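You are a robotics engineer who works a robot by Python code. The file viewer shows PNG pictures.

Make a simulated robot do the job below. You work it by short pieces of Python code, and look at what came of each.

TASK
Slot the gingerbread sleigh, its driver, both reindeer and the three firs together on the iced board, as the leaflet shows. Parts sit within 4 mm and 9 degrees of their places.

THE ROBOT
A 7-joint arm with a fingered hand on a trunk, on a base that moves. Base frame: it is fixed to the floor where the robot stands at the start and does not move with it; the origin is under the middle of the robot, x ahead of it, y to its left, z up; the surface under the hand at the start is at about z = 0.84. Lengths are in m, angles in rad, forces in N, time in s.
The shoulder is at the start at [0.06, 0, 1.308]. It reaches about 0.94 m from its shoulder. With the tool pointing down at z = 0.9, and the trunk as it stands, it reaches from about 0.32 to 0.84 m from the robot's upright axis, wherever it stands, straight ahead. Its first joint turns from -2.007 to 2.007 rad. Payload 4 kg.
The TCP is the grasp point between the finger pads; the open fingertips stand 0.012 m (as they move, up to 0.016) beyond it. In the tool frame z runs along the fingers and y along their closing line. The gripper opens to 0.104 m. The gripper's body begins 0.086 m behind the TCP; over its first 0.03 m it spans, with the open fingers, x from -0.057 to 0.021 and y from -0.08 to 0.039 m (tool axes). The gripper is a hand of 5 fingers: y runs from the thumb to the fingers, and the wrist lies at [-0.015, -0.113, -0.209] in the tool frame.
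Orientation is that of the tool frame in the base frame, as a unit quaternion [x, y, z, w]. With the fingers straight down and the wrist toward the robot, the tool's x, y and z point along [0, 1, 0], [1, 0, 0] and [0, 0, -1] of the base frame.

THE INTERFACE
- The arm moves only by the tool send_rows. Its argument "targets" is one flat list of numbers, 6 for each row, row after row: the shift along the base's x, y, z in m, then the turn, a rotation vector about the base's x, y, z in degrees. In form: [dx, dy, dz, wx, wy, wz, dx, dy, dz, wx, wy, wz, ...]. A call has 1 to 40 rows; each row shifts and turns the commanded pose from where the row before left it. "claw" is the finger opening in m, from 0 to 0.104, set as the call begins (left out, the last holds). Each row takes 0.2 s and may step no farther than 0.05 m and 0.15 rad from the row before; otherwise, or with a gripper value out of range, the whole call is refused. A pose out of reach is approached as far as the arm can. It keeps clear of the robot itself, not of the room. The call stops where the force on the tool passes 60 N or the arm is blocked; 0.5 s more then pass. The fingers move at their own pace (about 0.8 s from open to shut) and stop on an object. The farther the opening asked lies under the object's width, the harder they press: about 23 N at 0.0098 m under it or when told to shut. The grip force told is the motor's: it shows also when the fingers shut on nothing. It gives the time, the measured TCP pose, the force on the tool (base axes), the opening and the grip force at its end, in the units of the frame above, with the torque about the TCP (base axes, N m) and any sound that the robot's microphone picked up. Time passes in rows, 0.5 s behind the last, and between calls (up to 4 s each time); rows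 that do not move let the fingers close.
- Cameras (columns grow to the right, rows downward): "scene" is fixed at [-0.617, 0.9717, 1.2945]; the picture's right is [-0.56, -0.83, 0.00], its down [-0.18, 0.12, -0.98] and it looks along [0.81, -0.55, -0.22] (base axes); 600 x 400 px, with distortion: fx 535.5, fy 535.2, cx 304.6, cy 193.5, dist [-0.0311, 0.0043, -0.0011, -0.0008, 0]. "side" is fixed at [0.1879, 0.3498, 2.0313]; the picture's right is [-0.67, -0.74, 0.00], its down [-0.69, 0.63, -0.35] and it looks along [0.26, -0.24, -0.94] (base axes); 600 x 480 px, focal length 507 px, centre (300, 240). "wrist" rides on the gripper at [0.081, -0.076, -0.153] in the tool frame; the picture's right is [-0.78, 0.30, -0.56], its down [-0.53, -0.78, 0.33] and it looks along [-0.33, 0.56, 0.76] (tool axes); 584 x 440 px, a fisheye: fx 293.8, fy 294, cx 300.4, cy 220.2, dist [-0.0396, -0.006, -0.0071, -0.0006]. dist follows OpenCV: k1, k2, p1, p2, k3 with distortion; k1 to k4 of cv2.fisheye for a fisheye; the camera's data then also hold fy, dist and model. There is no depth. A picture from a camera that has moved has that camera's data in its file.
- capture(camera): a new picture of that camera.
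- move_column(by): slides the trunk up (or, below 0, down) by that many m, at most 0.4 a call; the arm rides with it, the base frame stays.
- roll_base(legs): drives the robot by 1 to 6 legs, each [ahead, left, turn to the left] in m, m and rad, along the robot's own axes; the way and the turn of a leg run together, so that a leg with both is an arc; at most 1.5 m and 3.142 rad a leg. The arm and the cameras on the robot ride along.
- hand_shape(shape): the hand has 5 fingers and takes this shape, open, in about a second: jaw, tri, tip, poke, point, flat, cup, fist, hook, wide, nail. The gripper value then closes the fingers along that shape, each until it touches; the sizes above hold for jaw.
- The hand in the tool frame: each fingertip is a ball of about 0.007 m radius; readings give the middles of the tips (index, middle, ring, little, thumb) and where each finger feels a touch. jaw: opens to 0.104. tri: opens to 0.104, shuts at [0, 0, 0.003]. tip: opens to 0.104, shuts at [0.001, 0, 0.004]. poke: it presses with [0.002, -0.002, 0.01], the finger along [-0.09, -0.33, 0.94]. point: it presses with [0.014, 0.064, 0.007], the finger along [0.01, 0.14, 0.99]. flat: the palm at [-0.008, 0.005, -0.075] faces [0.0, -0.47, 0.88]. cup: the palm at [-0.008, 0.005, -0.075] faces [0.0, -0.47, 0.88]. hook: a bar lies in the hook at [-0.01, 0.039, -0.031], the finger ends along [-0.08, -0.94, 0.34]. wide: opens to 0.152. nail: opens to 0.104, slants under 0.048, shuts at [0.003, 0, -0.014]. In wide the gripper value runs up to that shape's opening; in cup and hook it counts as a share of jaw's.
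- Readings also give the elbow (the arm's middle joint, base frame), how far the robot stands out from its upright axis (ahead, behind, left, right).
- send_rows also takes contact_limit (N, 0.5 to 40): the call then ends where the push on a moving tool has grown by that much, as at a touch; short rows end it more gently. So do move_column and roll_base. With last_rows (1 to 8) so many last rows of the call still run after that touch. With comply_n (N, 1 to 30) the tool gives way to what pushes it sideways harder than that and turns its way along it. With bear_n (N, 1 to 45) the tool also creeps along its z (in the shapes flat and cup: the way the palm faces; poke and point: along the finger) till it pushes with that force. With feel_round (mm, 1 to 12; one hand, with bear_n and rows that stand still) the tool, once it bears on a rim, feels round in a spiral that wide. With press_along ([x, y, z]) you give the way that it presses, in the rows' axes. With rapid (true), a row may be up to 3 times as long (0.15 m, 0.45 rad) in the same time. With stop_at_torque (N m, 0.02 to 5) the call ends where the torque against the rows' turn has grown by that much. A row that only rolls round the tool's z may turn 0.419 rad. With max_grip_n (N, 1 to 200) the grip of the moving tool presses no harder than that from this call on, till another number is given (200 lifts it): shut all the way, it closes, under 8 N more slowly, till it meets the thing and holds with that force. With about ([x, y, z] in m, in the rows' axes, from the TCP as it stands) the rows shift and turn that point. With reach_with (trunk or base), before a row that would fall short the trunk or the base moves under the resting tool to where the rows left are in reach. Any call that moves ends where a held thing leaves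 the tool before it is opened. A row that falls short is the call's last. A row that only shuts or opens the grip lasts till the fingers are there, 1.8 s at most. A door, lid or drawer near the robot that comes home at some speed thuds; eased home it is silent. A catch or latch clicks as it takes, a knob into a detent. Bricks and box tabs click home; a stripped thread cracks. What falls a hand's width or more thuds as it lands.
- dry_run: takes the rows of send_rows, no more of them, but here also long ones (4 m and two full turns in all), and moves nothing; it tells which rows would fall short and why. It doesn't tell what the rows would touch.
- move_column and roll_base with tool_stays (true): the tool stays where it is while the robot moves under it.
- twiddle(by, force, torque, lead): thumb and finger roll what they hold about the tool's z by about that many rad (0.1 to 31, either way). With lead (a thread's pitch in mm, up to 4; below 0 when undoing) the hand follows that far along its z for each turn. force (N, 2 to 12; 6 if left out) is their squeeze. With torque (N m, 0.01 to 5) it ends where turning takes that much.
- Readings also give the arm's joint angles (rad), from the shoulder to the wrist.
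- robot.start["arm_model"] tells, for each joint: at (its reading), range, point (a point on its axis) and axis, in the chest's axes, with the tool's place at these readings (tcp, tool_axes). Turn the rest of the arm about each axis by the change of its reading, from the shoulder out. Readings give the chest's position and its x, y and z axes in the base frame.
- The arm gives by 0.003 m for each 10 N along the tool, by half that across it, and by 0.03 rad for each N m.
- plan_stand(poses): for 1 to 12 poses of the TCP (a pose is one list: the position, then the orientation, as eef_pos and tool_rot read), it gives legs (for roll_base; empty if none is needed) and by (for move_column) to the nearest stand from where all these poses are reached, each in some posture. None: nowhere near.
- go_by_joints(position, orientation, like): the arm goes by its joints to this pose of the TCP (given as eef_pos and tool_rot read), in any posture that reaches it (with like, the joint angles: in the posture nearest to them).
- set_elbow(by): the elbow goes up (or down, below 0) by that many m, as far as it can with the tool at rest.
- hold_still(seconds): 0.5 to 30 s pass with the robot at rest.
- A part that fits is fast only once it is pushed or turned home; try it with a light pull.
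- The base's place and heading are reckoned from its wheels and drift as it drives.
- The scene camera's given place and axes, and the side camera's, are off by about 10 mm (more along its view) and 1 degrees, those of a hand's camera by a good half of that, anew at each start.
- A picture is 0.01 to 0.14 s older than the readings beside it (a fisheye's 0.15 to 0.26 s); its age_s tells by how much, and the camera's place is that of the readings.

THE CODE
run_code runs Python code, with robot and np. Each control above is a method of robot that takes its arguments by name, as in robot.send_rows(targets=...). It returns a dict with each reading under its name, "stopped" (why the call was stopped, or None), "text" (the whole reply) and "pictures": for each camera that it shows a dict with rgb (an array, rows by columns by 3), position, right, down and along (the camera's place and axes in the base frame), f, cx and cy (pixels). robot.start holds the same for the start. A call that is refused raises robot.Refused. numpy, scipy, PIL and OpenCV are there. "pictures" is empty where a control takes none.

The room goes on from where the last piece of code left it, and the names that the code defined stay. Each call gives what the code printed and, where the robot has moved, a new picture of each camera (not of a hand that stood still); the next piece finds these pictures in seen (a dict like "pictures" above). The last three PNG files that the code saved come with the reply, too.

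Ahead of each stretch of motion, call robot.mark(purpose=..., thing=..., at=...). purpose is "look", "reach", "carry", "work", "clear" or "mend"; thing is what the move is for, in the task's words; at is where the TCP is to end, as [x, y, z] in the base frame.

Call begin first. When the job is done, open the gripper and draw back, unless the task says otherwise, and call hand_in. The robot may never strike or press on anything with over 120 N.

Request:
begin()

```text
The code runs in /workdir/runs/start0.
clock: 0.0
eef_pos: [0.37, -0.2764, 1.0977]
tool_rot: [0.707, 0.707, 0.0, -0.001]
ft_force: [-0.9, -0.2, 0.5]
ft_torque: [-0.01, 0.0, -0.03]
finger_gap: 0.1036
grip_force: 0.1
shape: jaw
fingertips: [[0.0066, 0.058, 0.0031], [-0.0111, 0.0585, 0.0039], [-0.0286, 0.0596, -0.0009], [-0.0428, 0.0565, -0.0187], [-0.0003, -0.0578, 0.0019]]
joint angles: [0.696, 0.553, -0.326, 2.091, -1.663, -0.679, 0.906]
elbow: [0.2007, -0.1171, 1.606]
trunk travel left (down, up): [-0.888, 0.102]
robot x, y, heading: [-0.0, 0.0022, -0.005]
stands out: [0.447, 0.276, 0.276, 0.351]
chest position: [0.0019, -0.0002, 1.309]
chest axes: [[1.0, 0.0, -0.0009], [0.0, 1.0, 0.0003], [0.0009, -0.0003, 1.0]]
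at 0 s; pictures: scene, wrist, side
```

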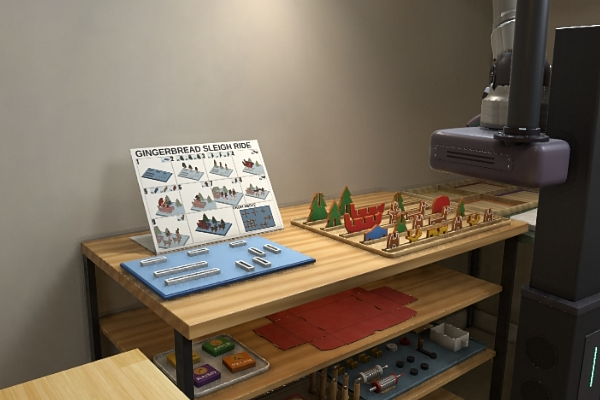

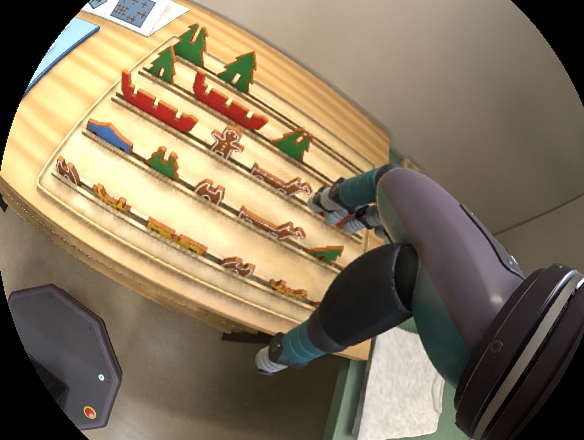

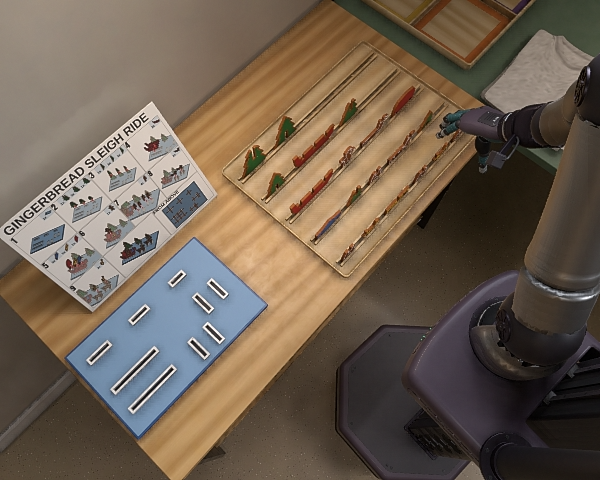

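```python
import numpy as np, cv2, pickle
from PIL import Image
print(robot.start.keys())
for k,v in robot.start.items():
    if k!='pictures' and k!='text': print(k,v)
P=robot.start['pictures']
for c in P:
    print(c,{k:(v if k!='rgb' else v.shape) for k,v in P[c].items()})
def crop(img,x0,y0,x1,y1,s,name):
    a=img[y0:y1,x0:x1]
    a=cv2.resize(a,None,fx=s,fy=s,interpolation=cv2.INTER_CUBIC)
    Image.fromarray(a).save(name)
crop(P['scene']['rgb'],120,130,320,310,6,'a.png')
crop(P['side']['rgb'],0,90,230,320,5,'b.png')
crop(P['wrist']['rgb'],20,0,400,340,3,'c.png')
import os; print(os.listdir('.'))
```

```text
dict_keys(['stopped', 'text', 'clock', 'eef_pos', 'tool_rot', 'ft_force', 'ft_torque', 'finger_gap', 'grip_force', 'shape', 'fingertips', 'joint angles', 'elbow', 'trunk travel left (down, up)', 'robot x, y, heading', 'stands out', 'chest position', 'chest axes', 'pictures', 'arm_model'])
stopped None
clock 0.0
eef_pos [0.37, -0.2764, 1.0977]
tool_rot [0.707, 0.707, 0.0, -0.001]
ft_force [-0.9, -0.2, 0.5]
ft_torque [-0.01, 0.0, -0.03]
finger_gap 0.1036
grip_force 0.1
shape jaw
fingertips [[0.0066, 0.058, 0.0031], [-0.0111, 0.0585, 0.0039], [-0.0286, 0.0596, -0.0009], [-0.0428, 0.0565, -0.0187], [-0.0003, -0.0578, 0.0019]]
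joint angles [0.696, 0.553, -0.326, 2.091, -1.663, -0.679, 0.906]
elbow [0.2007, -0.1171, 1.606]
trunk travel left (down, up) [-0.888, 0.102]
robot x, y, heading [-0.0, 0.0022, -0.005]
stands out [0.447, 0.276, 0.276, 0.351]
chest position [0.0019, -0.0002, 1.309]
chest axes [[1.0, 0.0, -0.0009], [0.0, 1.0, 0.0003], [0.0009, -0.0003, 1.0]]
arm_model {'at': [0.69656, 0.5524, -0.32585, 2.09125, -1.66382, -0.67981, 0.90565], 'range': [[-1.95477, 1.95477], [-0.31416, 2.70526], [-2.56563, 2.56563], [0.03491, 2.6529], [-2.86234, 2.86234], [-2.00713, 2.00713], [-3.00197, 3.00197]], 'point': [[0.0589, 0.0004, -0.0998], [0.0588, 0.0005, 0.0002], [0.101, -0.0349, 0.0896], [0.1994, -0.1173, 0.2983], [0.2172, -0.1727, 0.2026], [0.2551, -0.2905, -0.0007], [0.2973, -0.2905, -0.0566]], 'axis': [[0.0009, -0.0003, -1.0], [0.6416, 0.767, 0.0003], [0.4017, -0.3364, 0.8518], [0.817, 0.5518, -0.1674], [0.1592, -0.4949, -0.8543], [-0.6278, 0.6171, -0.4745], [0.6028, -0.0003, -0.7979]], 'slides': [False, False, False, False, False, False, False], 'tcp': [0.3688, -0.2755, -0.2098], 'tool_axes': [[0.0001, 1.0, -0.0003], [1.0, -0.0001, 0.0012], [0.0012, -0.0003, -1.0]]}
scene {'position': array([-0.617 ,  0.9717,  1.2945]), 'right': array([-0.5589, -0.8292,  0.    ]), 'down': array([-0.1791,  0.1207, -0.9764]), 'along': array([ 0.8096, -0.5457, -0.2159]), 'f': 535.5, 'cx': 304.6, 'cy': 193.5, 'fy': 535.2, 'dist': array([-0.0311,  0.0043, -0.0011, -0.0008,  0.    ]), 'model': 'radial', 'age_s': 0.041, 'rgb': (400, 600, 3)}
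wrist {'position': array([ 0.2941, -0.1966,  1.2508]), 'right': array([ 0.2976, -0.7754,  0.5571]), 'down': array([-0.7774, -0.5355, -0.3299]), 'along': array([ 0.5542, -0.3348, -0.7621]), 'f': 293.8, 'cx': 300.4, 'cy': 220.2, 'fy': 294.0, 'dist': array([-0.0396, -0.006 , -0.0071, -0.0006]), 'model': 'fisheye', 'age_s': 0.252, 'rgb': (440, 584, 3)}
side {'position': array([0.1879, 0.3498, 2.0313]), 'right': array([-0.6701, -0.7423,  0.    ]), 'down': array([-0.6949,  0.6273, -0.3517]), 'along': array([ 0.261 , -0.2356, -0.9361]), 'f': 507.2, 'cx': 300.0, 'cy': 240.0, 'age_s': 0.049, 'rgb': (480, 600, 3)}
['now.json', '.link', '.new', 'a.png', '.mark', 'c.png', '.shown', 'printed.txt', 'pics', 'b.png']
at 0 s; pictures: a.png, b.png, c.png
```

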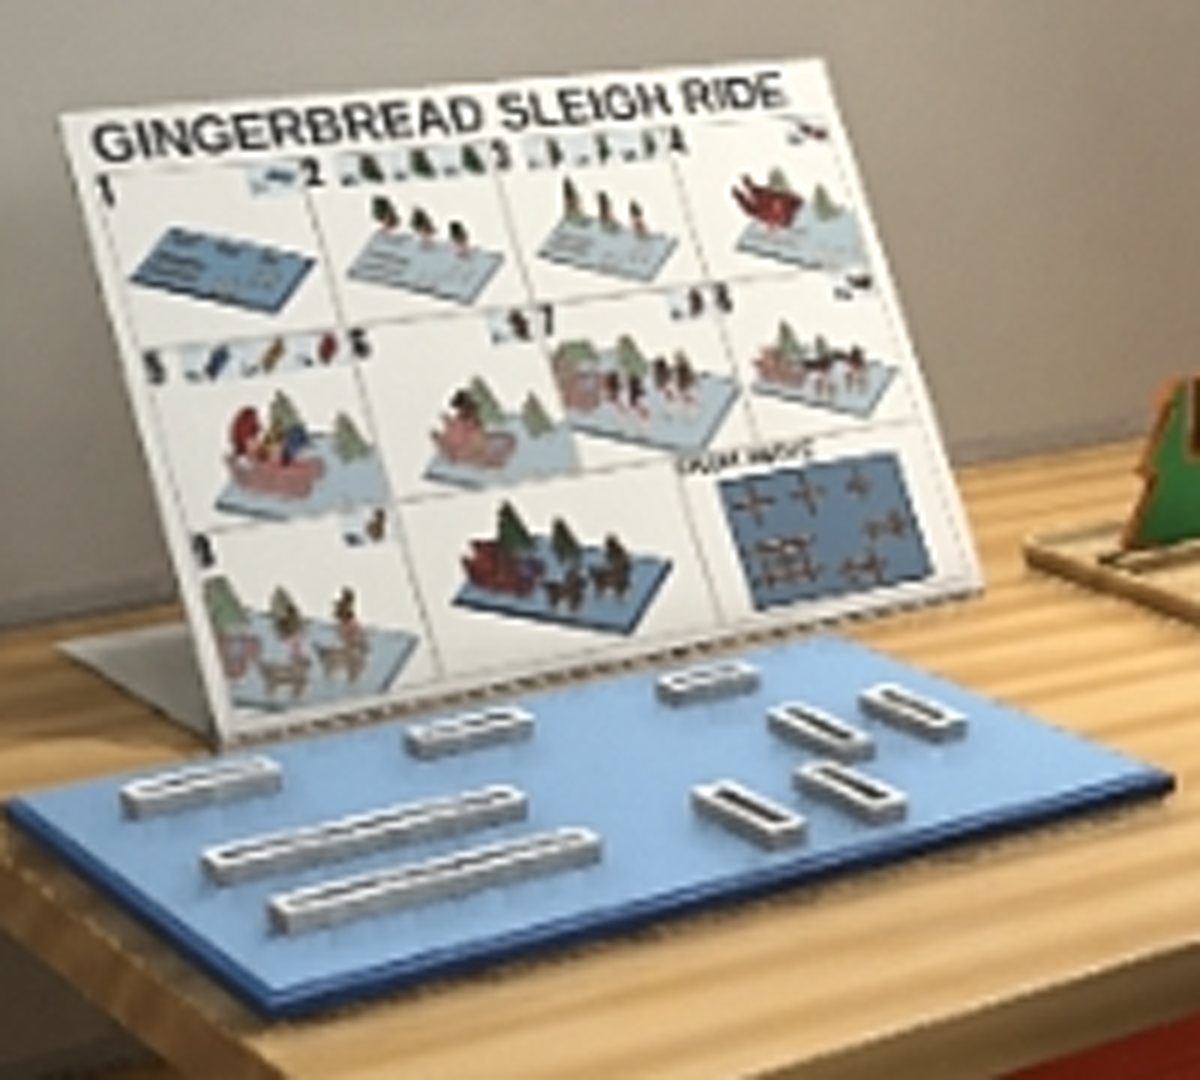

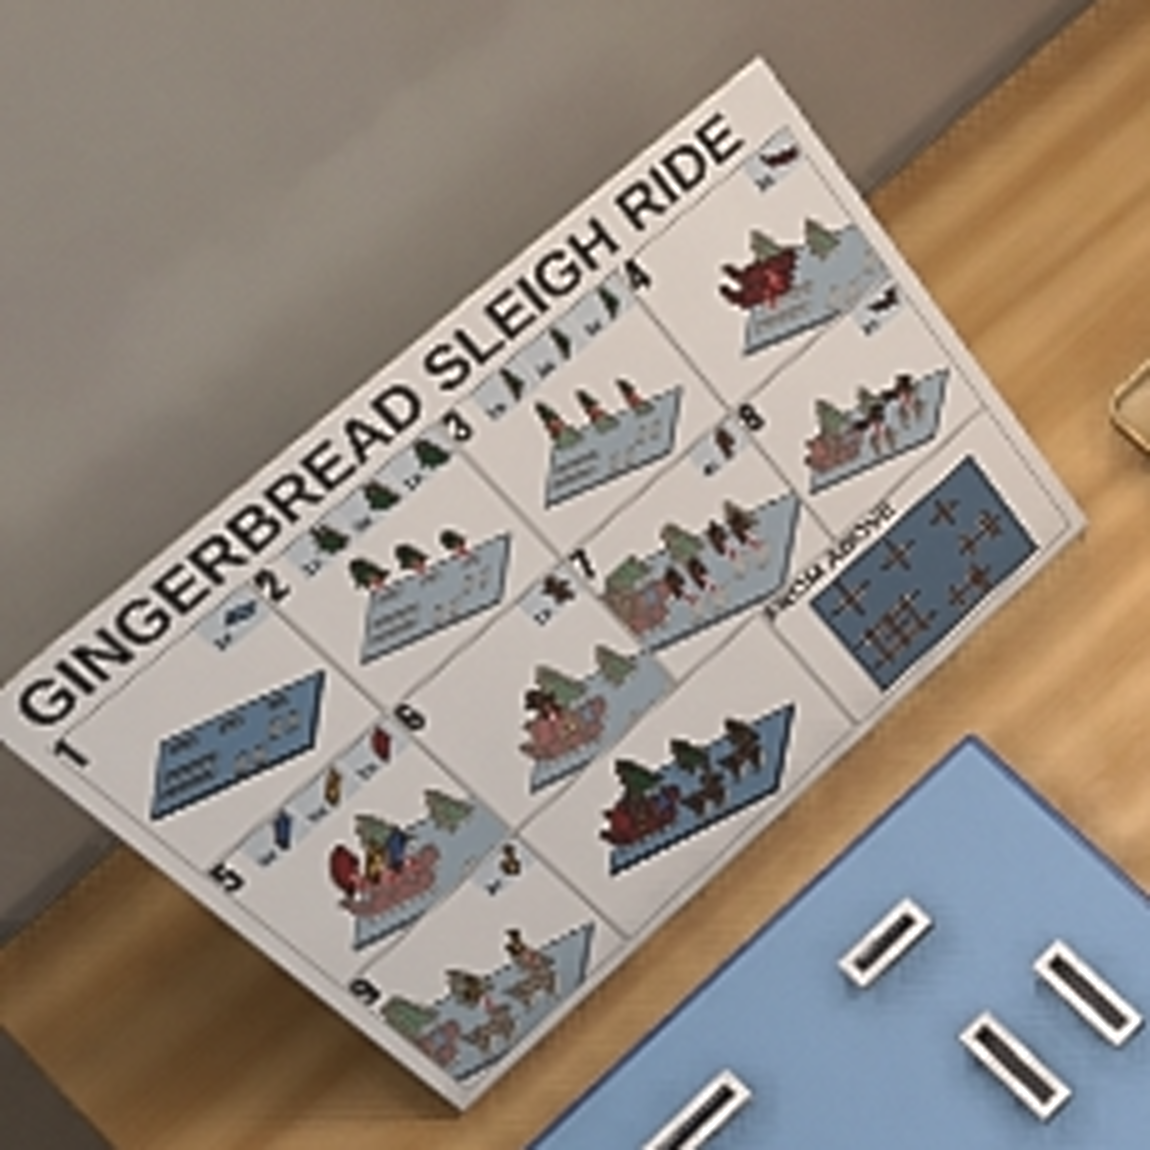

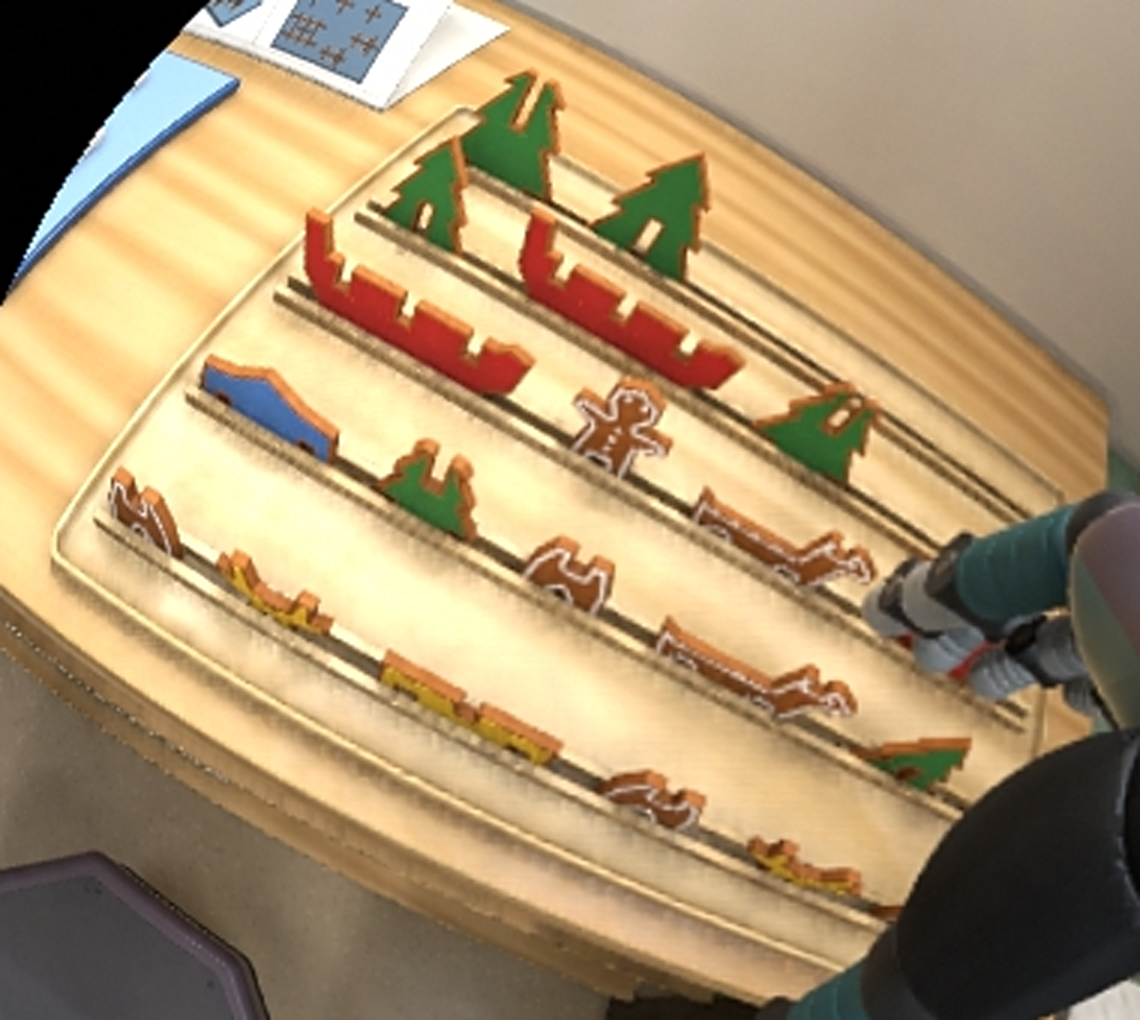

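```python
import time
print(os.listdir('pics'))
crop(P['scene']['rgb'],280,165,530,275,6,'a.png')
crop(P['side']['rgb'],210,30,490,290,5,'b.png')
crop(P['side']['rgb'],55,225,280,445,5,'c.png')
def ray(cam,u,v):
    m=cam.get('model')
    K=np.array([[cam['f'],0,cam['cx']],[0,cam.get('fy',cam['f']),cam['cy']],[0,0,1.]])
    p=np.array([[[u,v]]],float)
    if m=='fisheye': q=cv2.fisheye.undistortPoints(p,K,np.array(cam['dist'],float))[0,0]
    elif m=='radial': q=cv2.undistortPoints(p,K,np.array(cam['dist'],float))[0,0]
    else: q=np.array([(u-cam['cx'])/cam['f'],(v-cam['cy'])/cam['f']])
    d=q[0]*np.array(cam['right'])+q[1]*np.array(cam['down'])+np.array(cam['along'])
    return np.array(cam['position']),d/np.linalg.norm(d)
def onz(cam,u,v,z):
    o,d=ray(cam,u,v); return o+d*(z-o[2])/d[2]
for n,p in dict(b1=(194,236),b2=(268,306),b3=(138,438),b4=(66,358),t1=(222,172),t2=(346,279),t3=(362,41),tabc=(335,0),tabn=(180,479),l1=(93,311),l2=(217,195)).items():
    print(n,onz(P['side'],*p,0.845).round(3))
```

```text
['001_scene.png', '000_scene.png', '000_wrist.json', '000_scene.json', '001_wrist.json', '001_side.png', '001_side.json', '001_wrist.png', '000_wrist.png', '000_side.json', '001_scene.json', '000_side.png']
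b1 [0.705 0.241 0.845]
b2 [0.445 0.22  0.845]
b3 [0.413 0.622 0.845]
b4 [0.664 0.644 0.845]
t1 [0.798 0.075 0.845]
t2 [0.369 0.036 0.845]
t3 [ 0.859 -0.501  0.845]
tabc [ 1.026 -0.55   0.845]
tabn [0.287 0.603 0.845]
l1 [0.714 0.537 0.845]
l2 [0.755 0.127 0.845]
at 0 s; pictures: a.png, b.png, c.png
```

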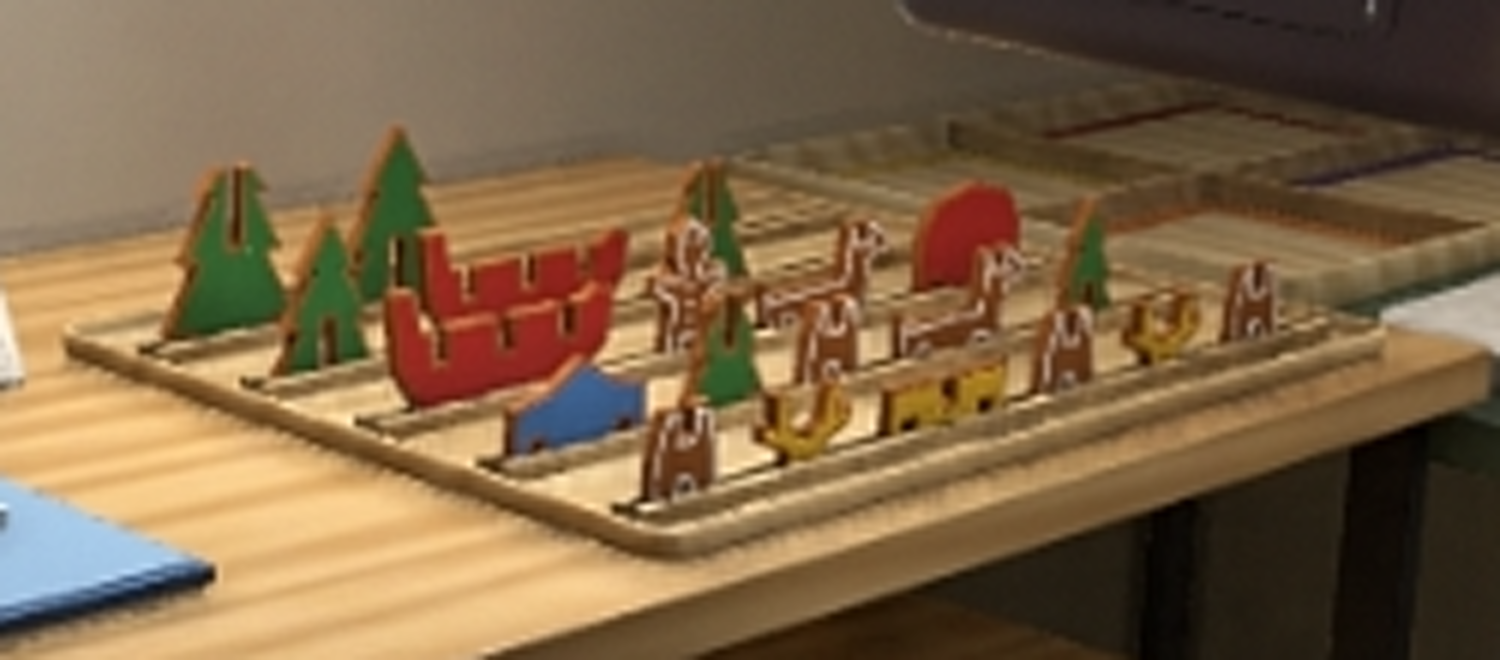

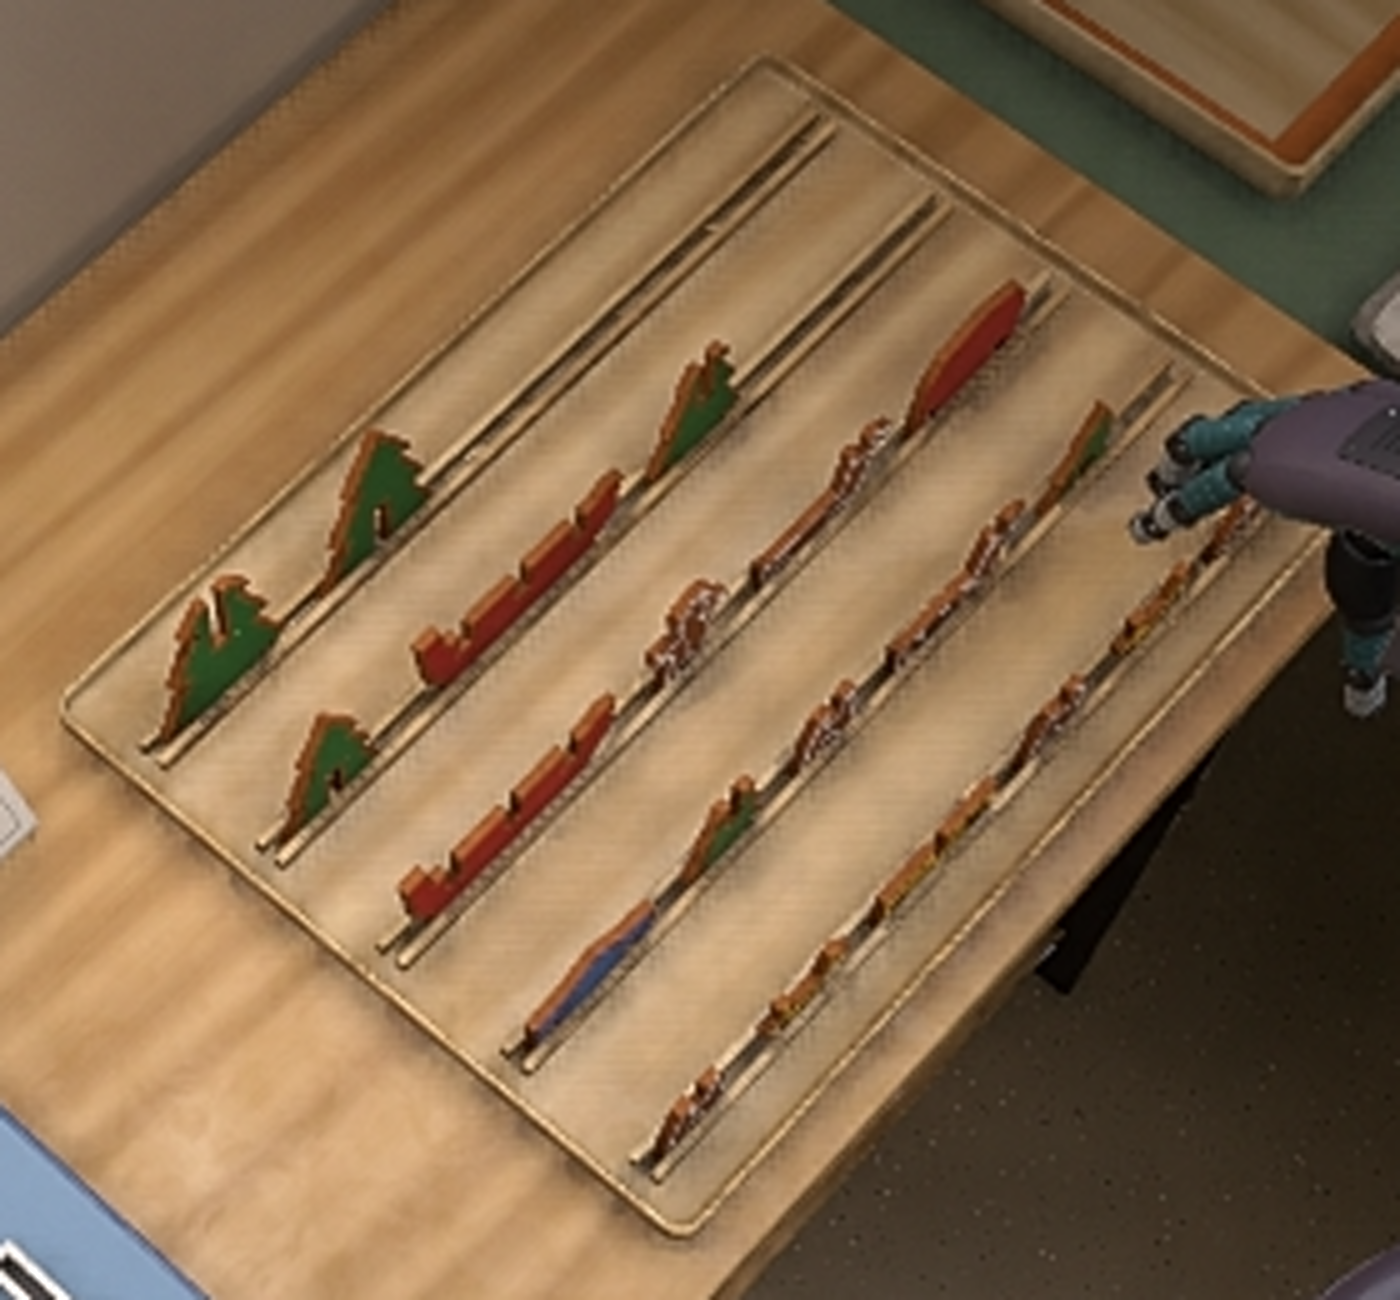

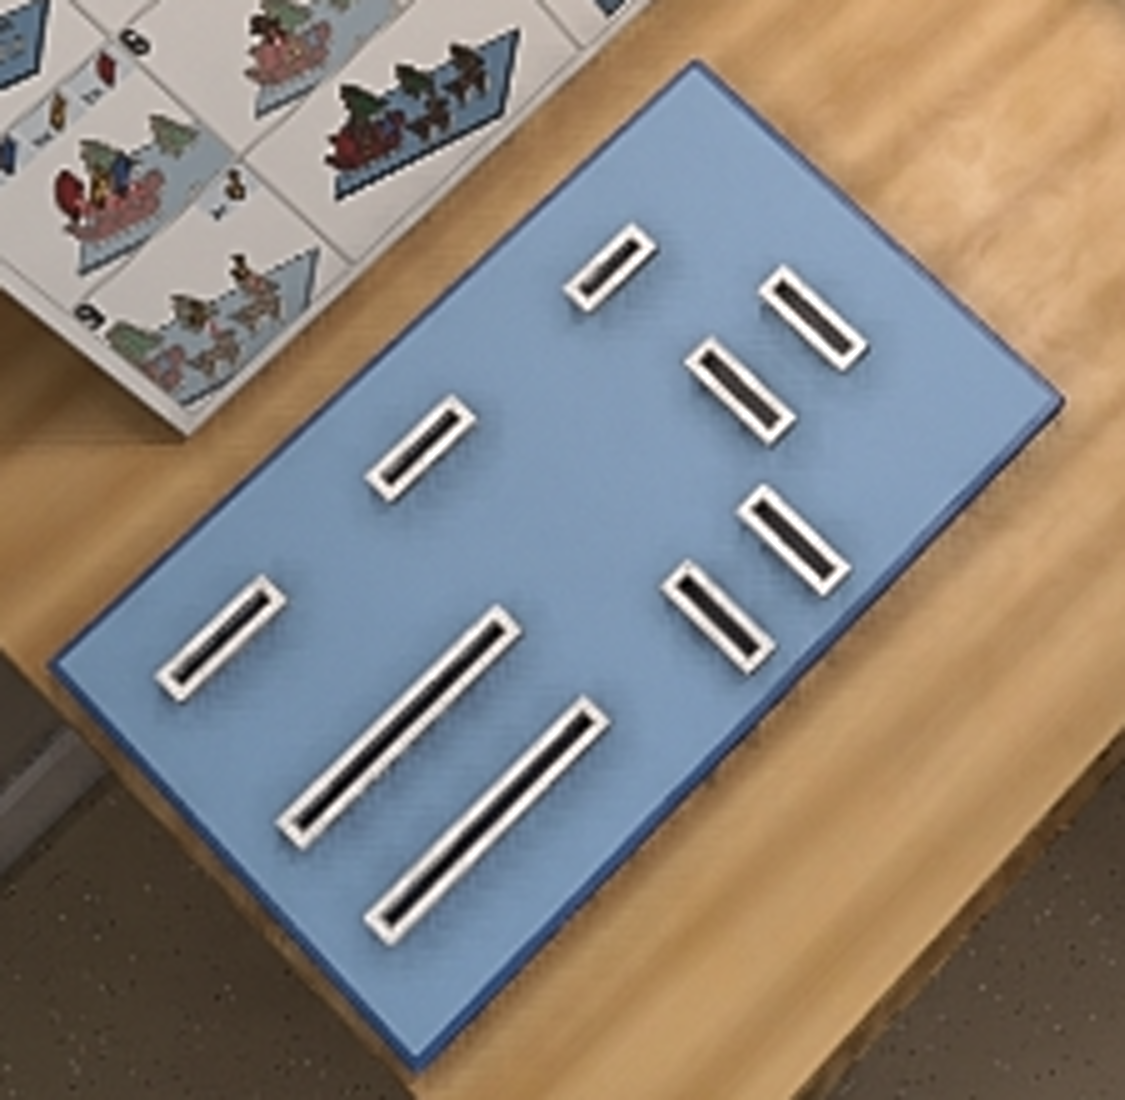

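```python
from scipy.spatial.transform import Rotation as Rot
from scipy.optimize import least_squares
def proj_cam(cam,Xc):
    Xc=np.atleast_2d(Xc); m=cam.get('model'); f=cam['f']; fy=cam.get('fy',f)
    if m=='fisheye':
        r=np.hypot(Xc[:,0],Xc[:,1]); th=np.arctan2(r,Xc[:,2]); k=cam['dist']
        t2=th*th; td=th*(1+t2*(k[0]+t2*(k[1]+t2*(k[2]+t2*k[3]))))
        s=td/np.maximum(r,1e-12); x=Xc[:,0]*s; y=Xc[:,1]*s
    else:
        x=Xc[:,0]/Xc[:,2]; y=Xc[:,1]/Xc[:,2]
        if m=='radial':
            k1,k2,p1,p2,k3=cam['dist']; r2=x*x+y*y; d=1+r2*(k1+r2*(k2+r2*k3))
            x,y=x*d+2*p1*x*y+p2*(r2+2*x*x), y*d+p1*(r2+2*y*y)+2*p2*x*y
    return np.c_[f*x+cam['cx'],fy*y+cam['cy']]
def camR(cam):
    R=np.c_[cam['right'],cam['down'],cam['along']]; U,_,V=np.linalg.svd(R); return U@V
def proj(cam,X):
    return proj_cam(cam,(np.atleast_2d(X)-cam['position'])@camR(cam))
S=robot.start
Rt=Rot.from_quat(S['tool_rot']).as_matrix(); pt=np.array(S['eef_pos'])
print('cam in tool',Rt.T@(P['wrist']['position']-pt)); print(Rt.T@camR(P['wrist']))
tips=np.array(S['fingertips'])@Rt.T+pt
uv=proj(P['wrist'],tips); print(uv)
def view(img,x0,y0,x1,y1,s,name,pts=None,lines=None,grid=0,gamma=1.0):
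    M=np.array([[s,0,-x0*s+(s-1)/2],[0,s,-y0*s+(s-1)/2]],float)
    a=cv2.warpAffine(img,M,(int((x1-x0)*s),int((y1-y0)*s)),flags=cv2.INTER_CUBIC)
    if gamma!=1: a=(255*(a/255.)**gamma).astype(np.uint8)
    a=np.ascontiguousarray(a)
    T=lambda p:(np.atleast_2d(p)@M[:,:2].T+M[:,2])
    if grid:
        for x in range(int(np.ceil(x0/grid)*grid),x1,grid):
            q=T([x,y0])[0]; cv2.line(a,(int(q[0]),0),(int(q[0]),8),(255,255,0),1); cv2.putText(a,str(x),(int(q[0])+2,20),0,0.4,(255,255,0),1)
        for y in range(int(np.ceil(y0/grid)*grid),y1,grid):
            q=T([x0,y])[0]; cv2.line(a,(0,int(q[1])),(8,int(q[1])),(255,255,0),1); cv2.putText(a,str(y),(10,int(q[1])+4),0,0.4,(255,255,0),1)
    if lines is not None:
        for L in lines:
            col=(0,255,255)
            if isinstance(L,tuple): L,col=L
            cv2.polylines(a,[np.round(T(L)*16).astype(np.int32)],False,col,1,cv2.LINE_AA,4)
    if pts is not None:
        for i,q in enumerate(T(pts)):
            cv2.drawMarker(a,(int(round(q[0])),int(round(q[1]))),(255,0,255),cv2.MARKER_CROSS,9,1)
    if name: Image.fromarray(a).save(name)
    return a
circ=[]
for t,q in zip(tips,uv):
    r=0.007/np.linalg.norm(t-P['wrist']['position'])*294
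    an=np.linspace(0,6.283,40); circ.append(q+r*np.c_[np.cos(an),np.sin(an)])
view(P['wrist']['rgb'],230,140,430,400,5,'a.png',uv,circ)
print(open('pics/001_wrist.json').read())
print(open('now.json').read()[:1500])
def Rdown(yaw):
    return Rot.from_euler('z',yaw,degrees=True).as_matrix()@np.array([[0,1,0],[1,0,0],[0,0,-1.]])
def pose(p,yaw): return list(p)+list(Rot.from_matrix(Rdown(yaw)).as_quat())
tests=[pose([0.75,-0.02,0.92],6),pose([0.75,-0.12,1.03],6),pose([0.63,-0.44,0.88],6),pose([0.40,-0.03,0.87],6),pose([0.45,-0.47,0.87],6),
 pose([0.63,0.58,0.91],5),pose([0.63,0.58,1.02],95),pose([0.63,0.58,0.95],95),pose([0.46,0.53,0.89],5),pose([0.49,0.58,0.92],95),pose([0.47,0.38,0.88],95),pose([0.55,0.27,0.93],95)]
print(robot.plan_stand(poses=tests))
```

```text
cam in tool [ 0.08001639 -0.07611639 -0.15287947]
[[-0.77452717 -0.53597094 -0.33592086]
 [ 0.29682751 -0.77693025  0.55522322]
 [-0.55857058  0.33032491  0.7608445 ]]
[[313.25093771 202.24966095]
 [330.30657775 215.03308752]
 [350.87571917 224.00321589]
 [378.82817031 229.57868621]
 [267.91836255 358.33491974]]
{"position": [0.2941, -0.1966, 1.2508], "right": [0.2976, -0.7754, 0.5571], "down": [-0.7774, -0.5355, -0.3299], "along": [0.5542, -0.3348, -0.7621], "f": 293.8, "cx": 300.4, "cy": 220.2, "fy": 294.0, "dist": [-0.0396, -0.006, -0.0071, -0.0006], "model": "fisheye", "age_s": 0.252}
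{"scene": "pics/001_scene", "wrist": "pics/001_wrist", "side": "pics/001_side"}
{'stopped': None, 'text': 'legs: [[0.075, 0.075, 0.0], [0.0, 0.0, -0.262]]\nby: -0.1', 'legs': [[0.075, 0.075, 0.0], [0.0, 0.0, -0.262]], 'by': -0.1, 'pictures': {}}
at 0 s; pictures: scene, wrist, side, a.png
```

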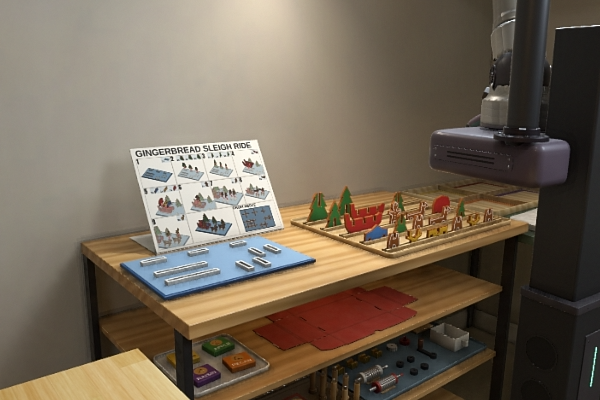

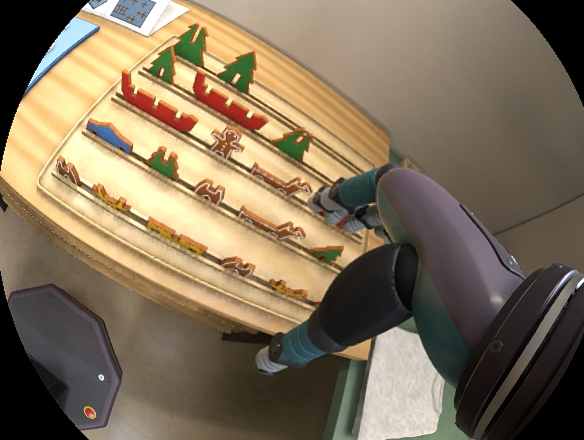

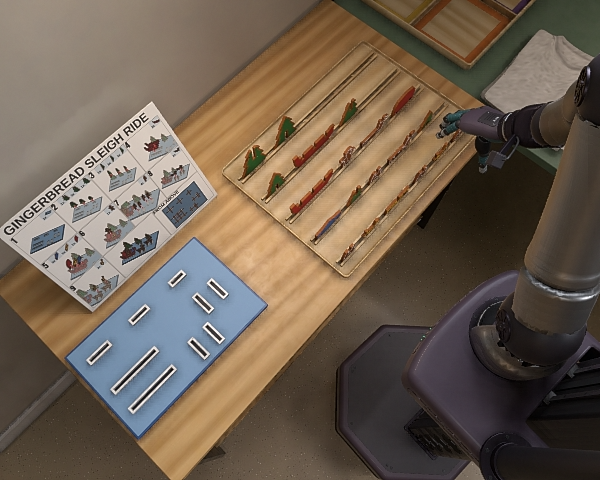

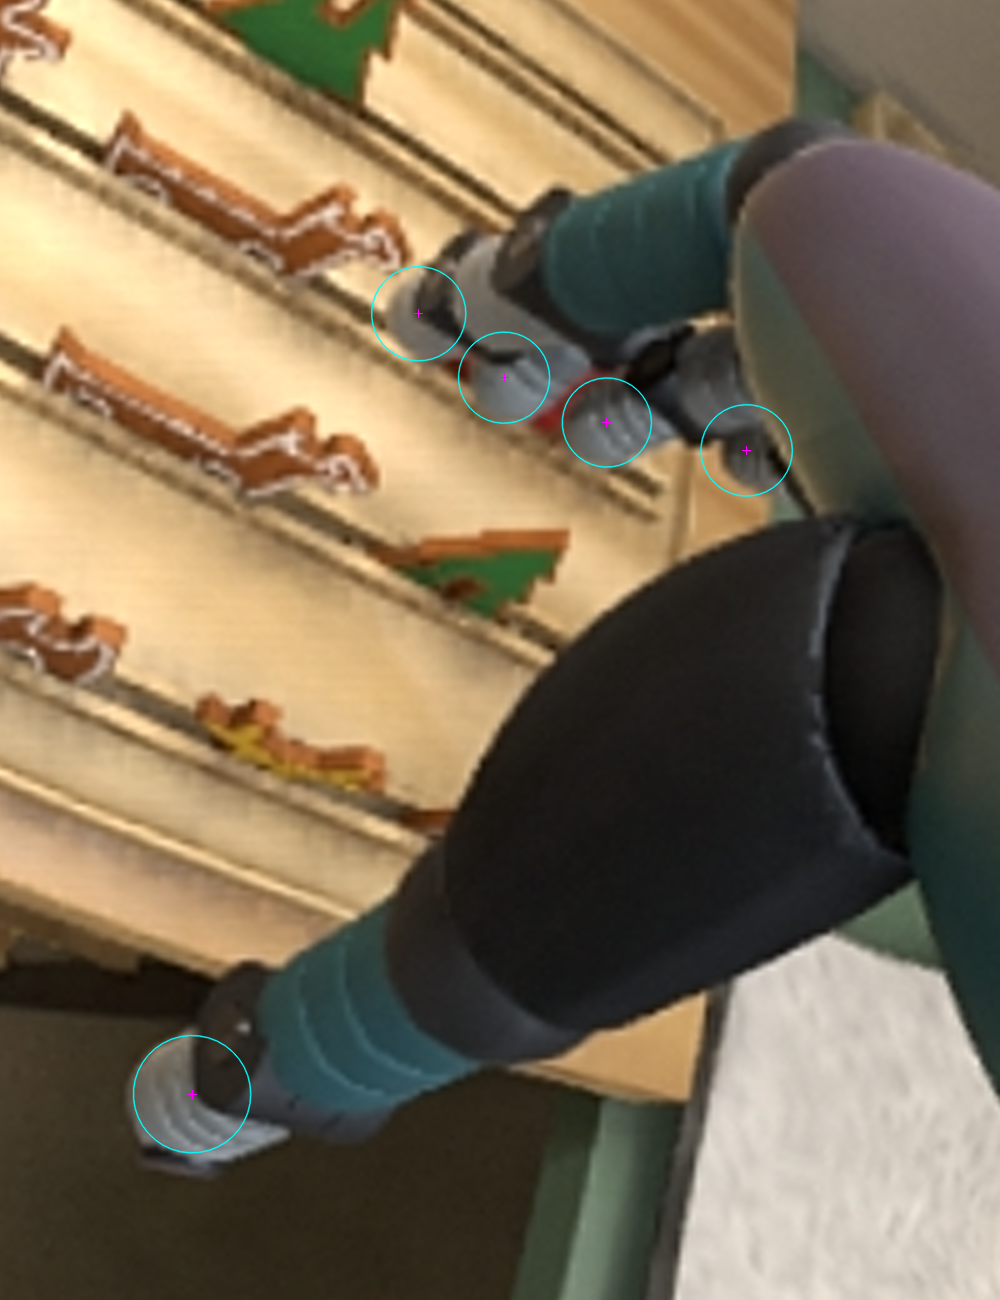

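```python
def rows_between(p0,R0,p1,R1,n=None,step=0.045,astep=0.14):
    d=np.array(p1)-np.array(p0); w=Rot.from_matrix(R1@R0.T).as_rotvec()
    if n is None: n=max(1,int(np.ceil(max(np.linalg.norm(d)/step,np.linalg.norm(w)/astep))))
    return [list(d/n)+list(np.degrees(w)/n)]*n
def flat(rows): return [float(x) for r in rows for x in r]
for t in tests:
    rows=rows_between(pt,Rt,t[:3],Rot.from_quat(t[3:]).as_matrix())
    r=robot.dry_run(targets=flat(rows))
    print(np.round(t[:3],2),len(rows),r['text'])
    print()
```

```text
[ 0.75 -0.02  0.92] 11 every row is in reach
fingertips at the last pose, as now bent (base frame): [[0.806, -0.008, 0.917], [0.809, -0.024, 0.916], [0.811, -0.041, 0.92], [0.811, -0.056, 0.939], [0.691, -0.026, 0.917]]

[ 0.75 -0.12  1.03] 10 every row is in reach
fingertips at the last pose, as now bent (base frame): [[0.807, -0.108, 1.027], [0.81, -0.125, 1.026], [0.811, -0.142, 1.03], [0.811, -0.157, 1.049], [0.691, -0.126, 1.028]]

[ 0.63 -0.44  0.88] 9 every row is in reach
fingertips at the last pose, as now bent (base frame): [[0.687, -0.428, 0.877], [0.69, -0.444, 0.876], [0.692, -0.461, 0.88], [0.691, -0.476, 0.899], [0.571, -0.446, 0.878]]

[ 0.4  -0.03  0.87] 8 every row is in reach
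fingertips at the last pose, as now bent (base frame): [[0.457, -0.018, 0.867], [0.46, -0.034, 0.866], [0.462, -0.051, 0.87], [0.461, -0.066, 0.889], [0.342, -0.036, 0.868]]

[ 0.45 -0.47  0.87] 7 every row is in reach
fingertips at the last pose, as now bent (base frame): [[0.507, -0.458, 0.867], [0.509, -0.475, 0.866], [0.511, -0.491, 0.87], [0.511, -0.507, 0.889], [0.391, -0.476, 0.868]]

[0.63 0.58 0.91] 21 would fall short: row 20, 21 (row 20: joint 4 at its end (1 is at the shoulder); short by 0.005 m and 0.0 rad; no clear posture reaches the last pose from here; it does with the base 0.071 m ahead and 0.071 to the left; with reach_with the robot looks for a place from which the rows are in reach)
fingertips at the last pose, as now bent (base frame): [[0.687, 0.592, 0.908], [0.69, 0.575, 0.907], [0.691, 0.558, 0.911], [0.691, 0.543, 0.93], [0.571, 0.576, 0.909]]

[0.63 0.58 1.02] 20 would fall short: row 19, 20 (row 19: joint 4 at its end (1 is at the shoulder); short by 0.015 m and 0.035 rad; no clear posture reaches the last pose from here; it does with the base 0.2 m ahead and 0.0 to the left; with reach_with the robot looks for a place from which the rows are in reach)
fingertips at the last pose, as now bent (base frame): [[0.619, 0.637, 1.017], [0.636, 0.64, 1.016], [0.653, 0.641, 1.02], [0.668, 0.641, 1.039], [0.635, 0.521, 1.018]]

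[0.63 0.58 0.95] 21 would fall short: row 20, 21 (row 20: joint 4 at its end (1 is at the shoulder); short by 0.027 m and 0.052 rad; no clear posture reaches the last pose from here; it does with the base 0.2 m ahead and 0.0 to the left; with reach_with the robot looks for a place from which the rows are in reach)
fingertips at the last pose, as now bent (base frame): [[0.619, 0.638, 0.948], [0.636, 0.641, 0.947], [0.653, 0.642, 0.951], [0.668, 0.641, 0.97], [0.635, 0.522, 0.949]]

[0.46 0.53 0.89] 19 every row is in reach
fingertips at the last pose, as now bent (base frame): [[0.516, 0.541, 0.888], [0.519, 0.524, 0.887], [0.52, 0.507, 0.891], [0.52, 0.492, 0.91], [0.4, 0.525, 0.889]]

[0.49 0.58 0.92] 20 every row is in reach
fingertips at the last pose, as now bent (base frame): [[0.479, 0.637, 0.917], [0.496, 0.64, 0.916], [0.513, 0.641, 0.92], [0.528, 0.641, 0.939], [0.495, 0.521, 0.918]]

[0.47 0.38 0.88] 16 every row is in reach
fingertips at the last pose, as now bent (base frame): [[0.458, 0.437, 0.877], [0.475, 0.44, 0.876], [0.492, 0.441, 0.88], [0.507, 0.441, 0.899], [0.474, 0.321, 0.878]]

[0.55 0.27 0.93] 14 every row is in reach
fingertips at the last pose, as now bent (base frame): [[0.539, 0.327, 0.927], [0.556, 0.33, 0.926], [0.573, 0.331, 0.93], [0.588, 0.331, 0.949], [0.556, 0.211, 0.928]]
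at 0 s; pictures: scene, wrist, side
```

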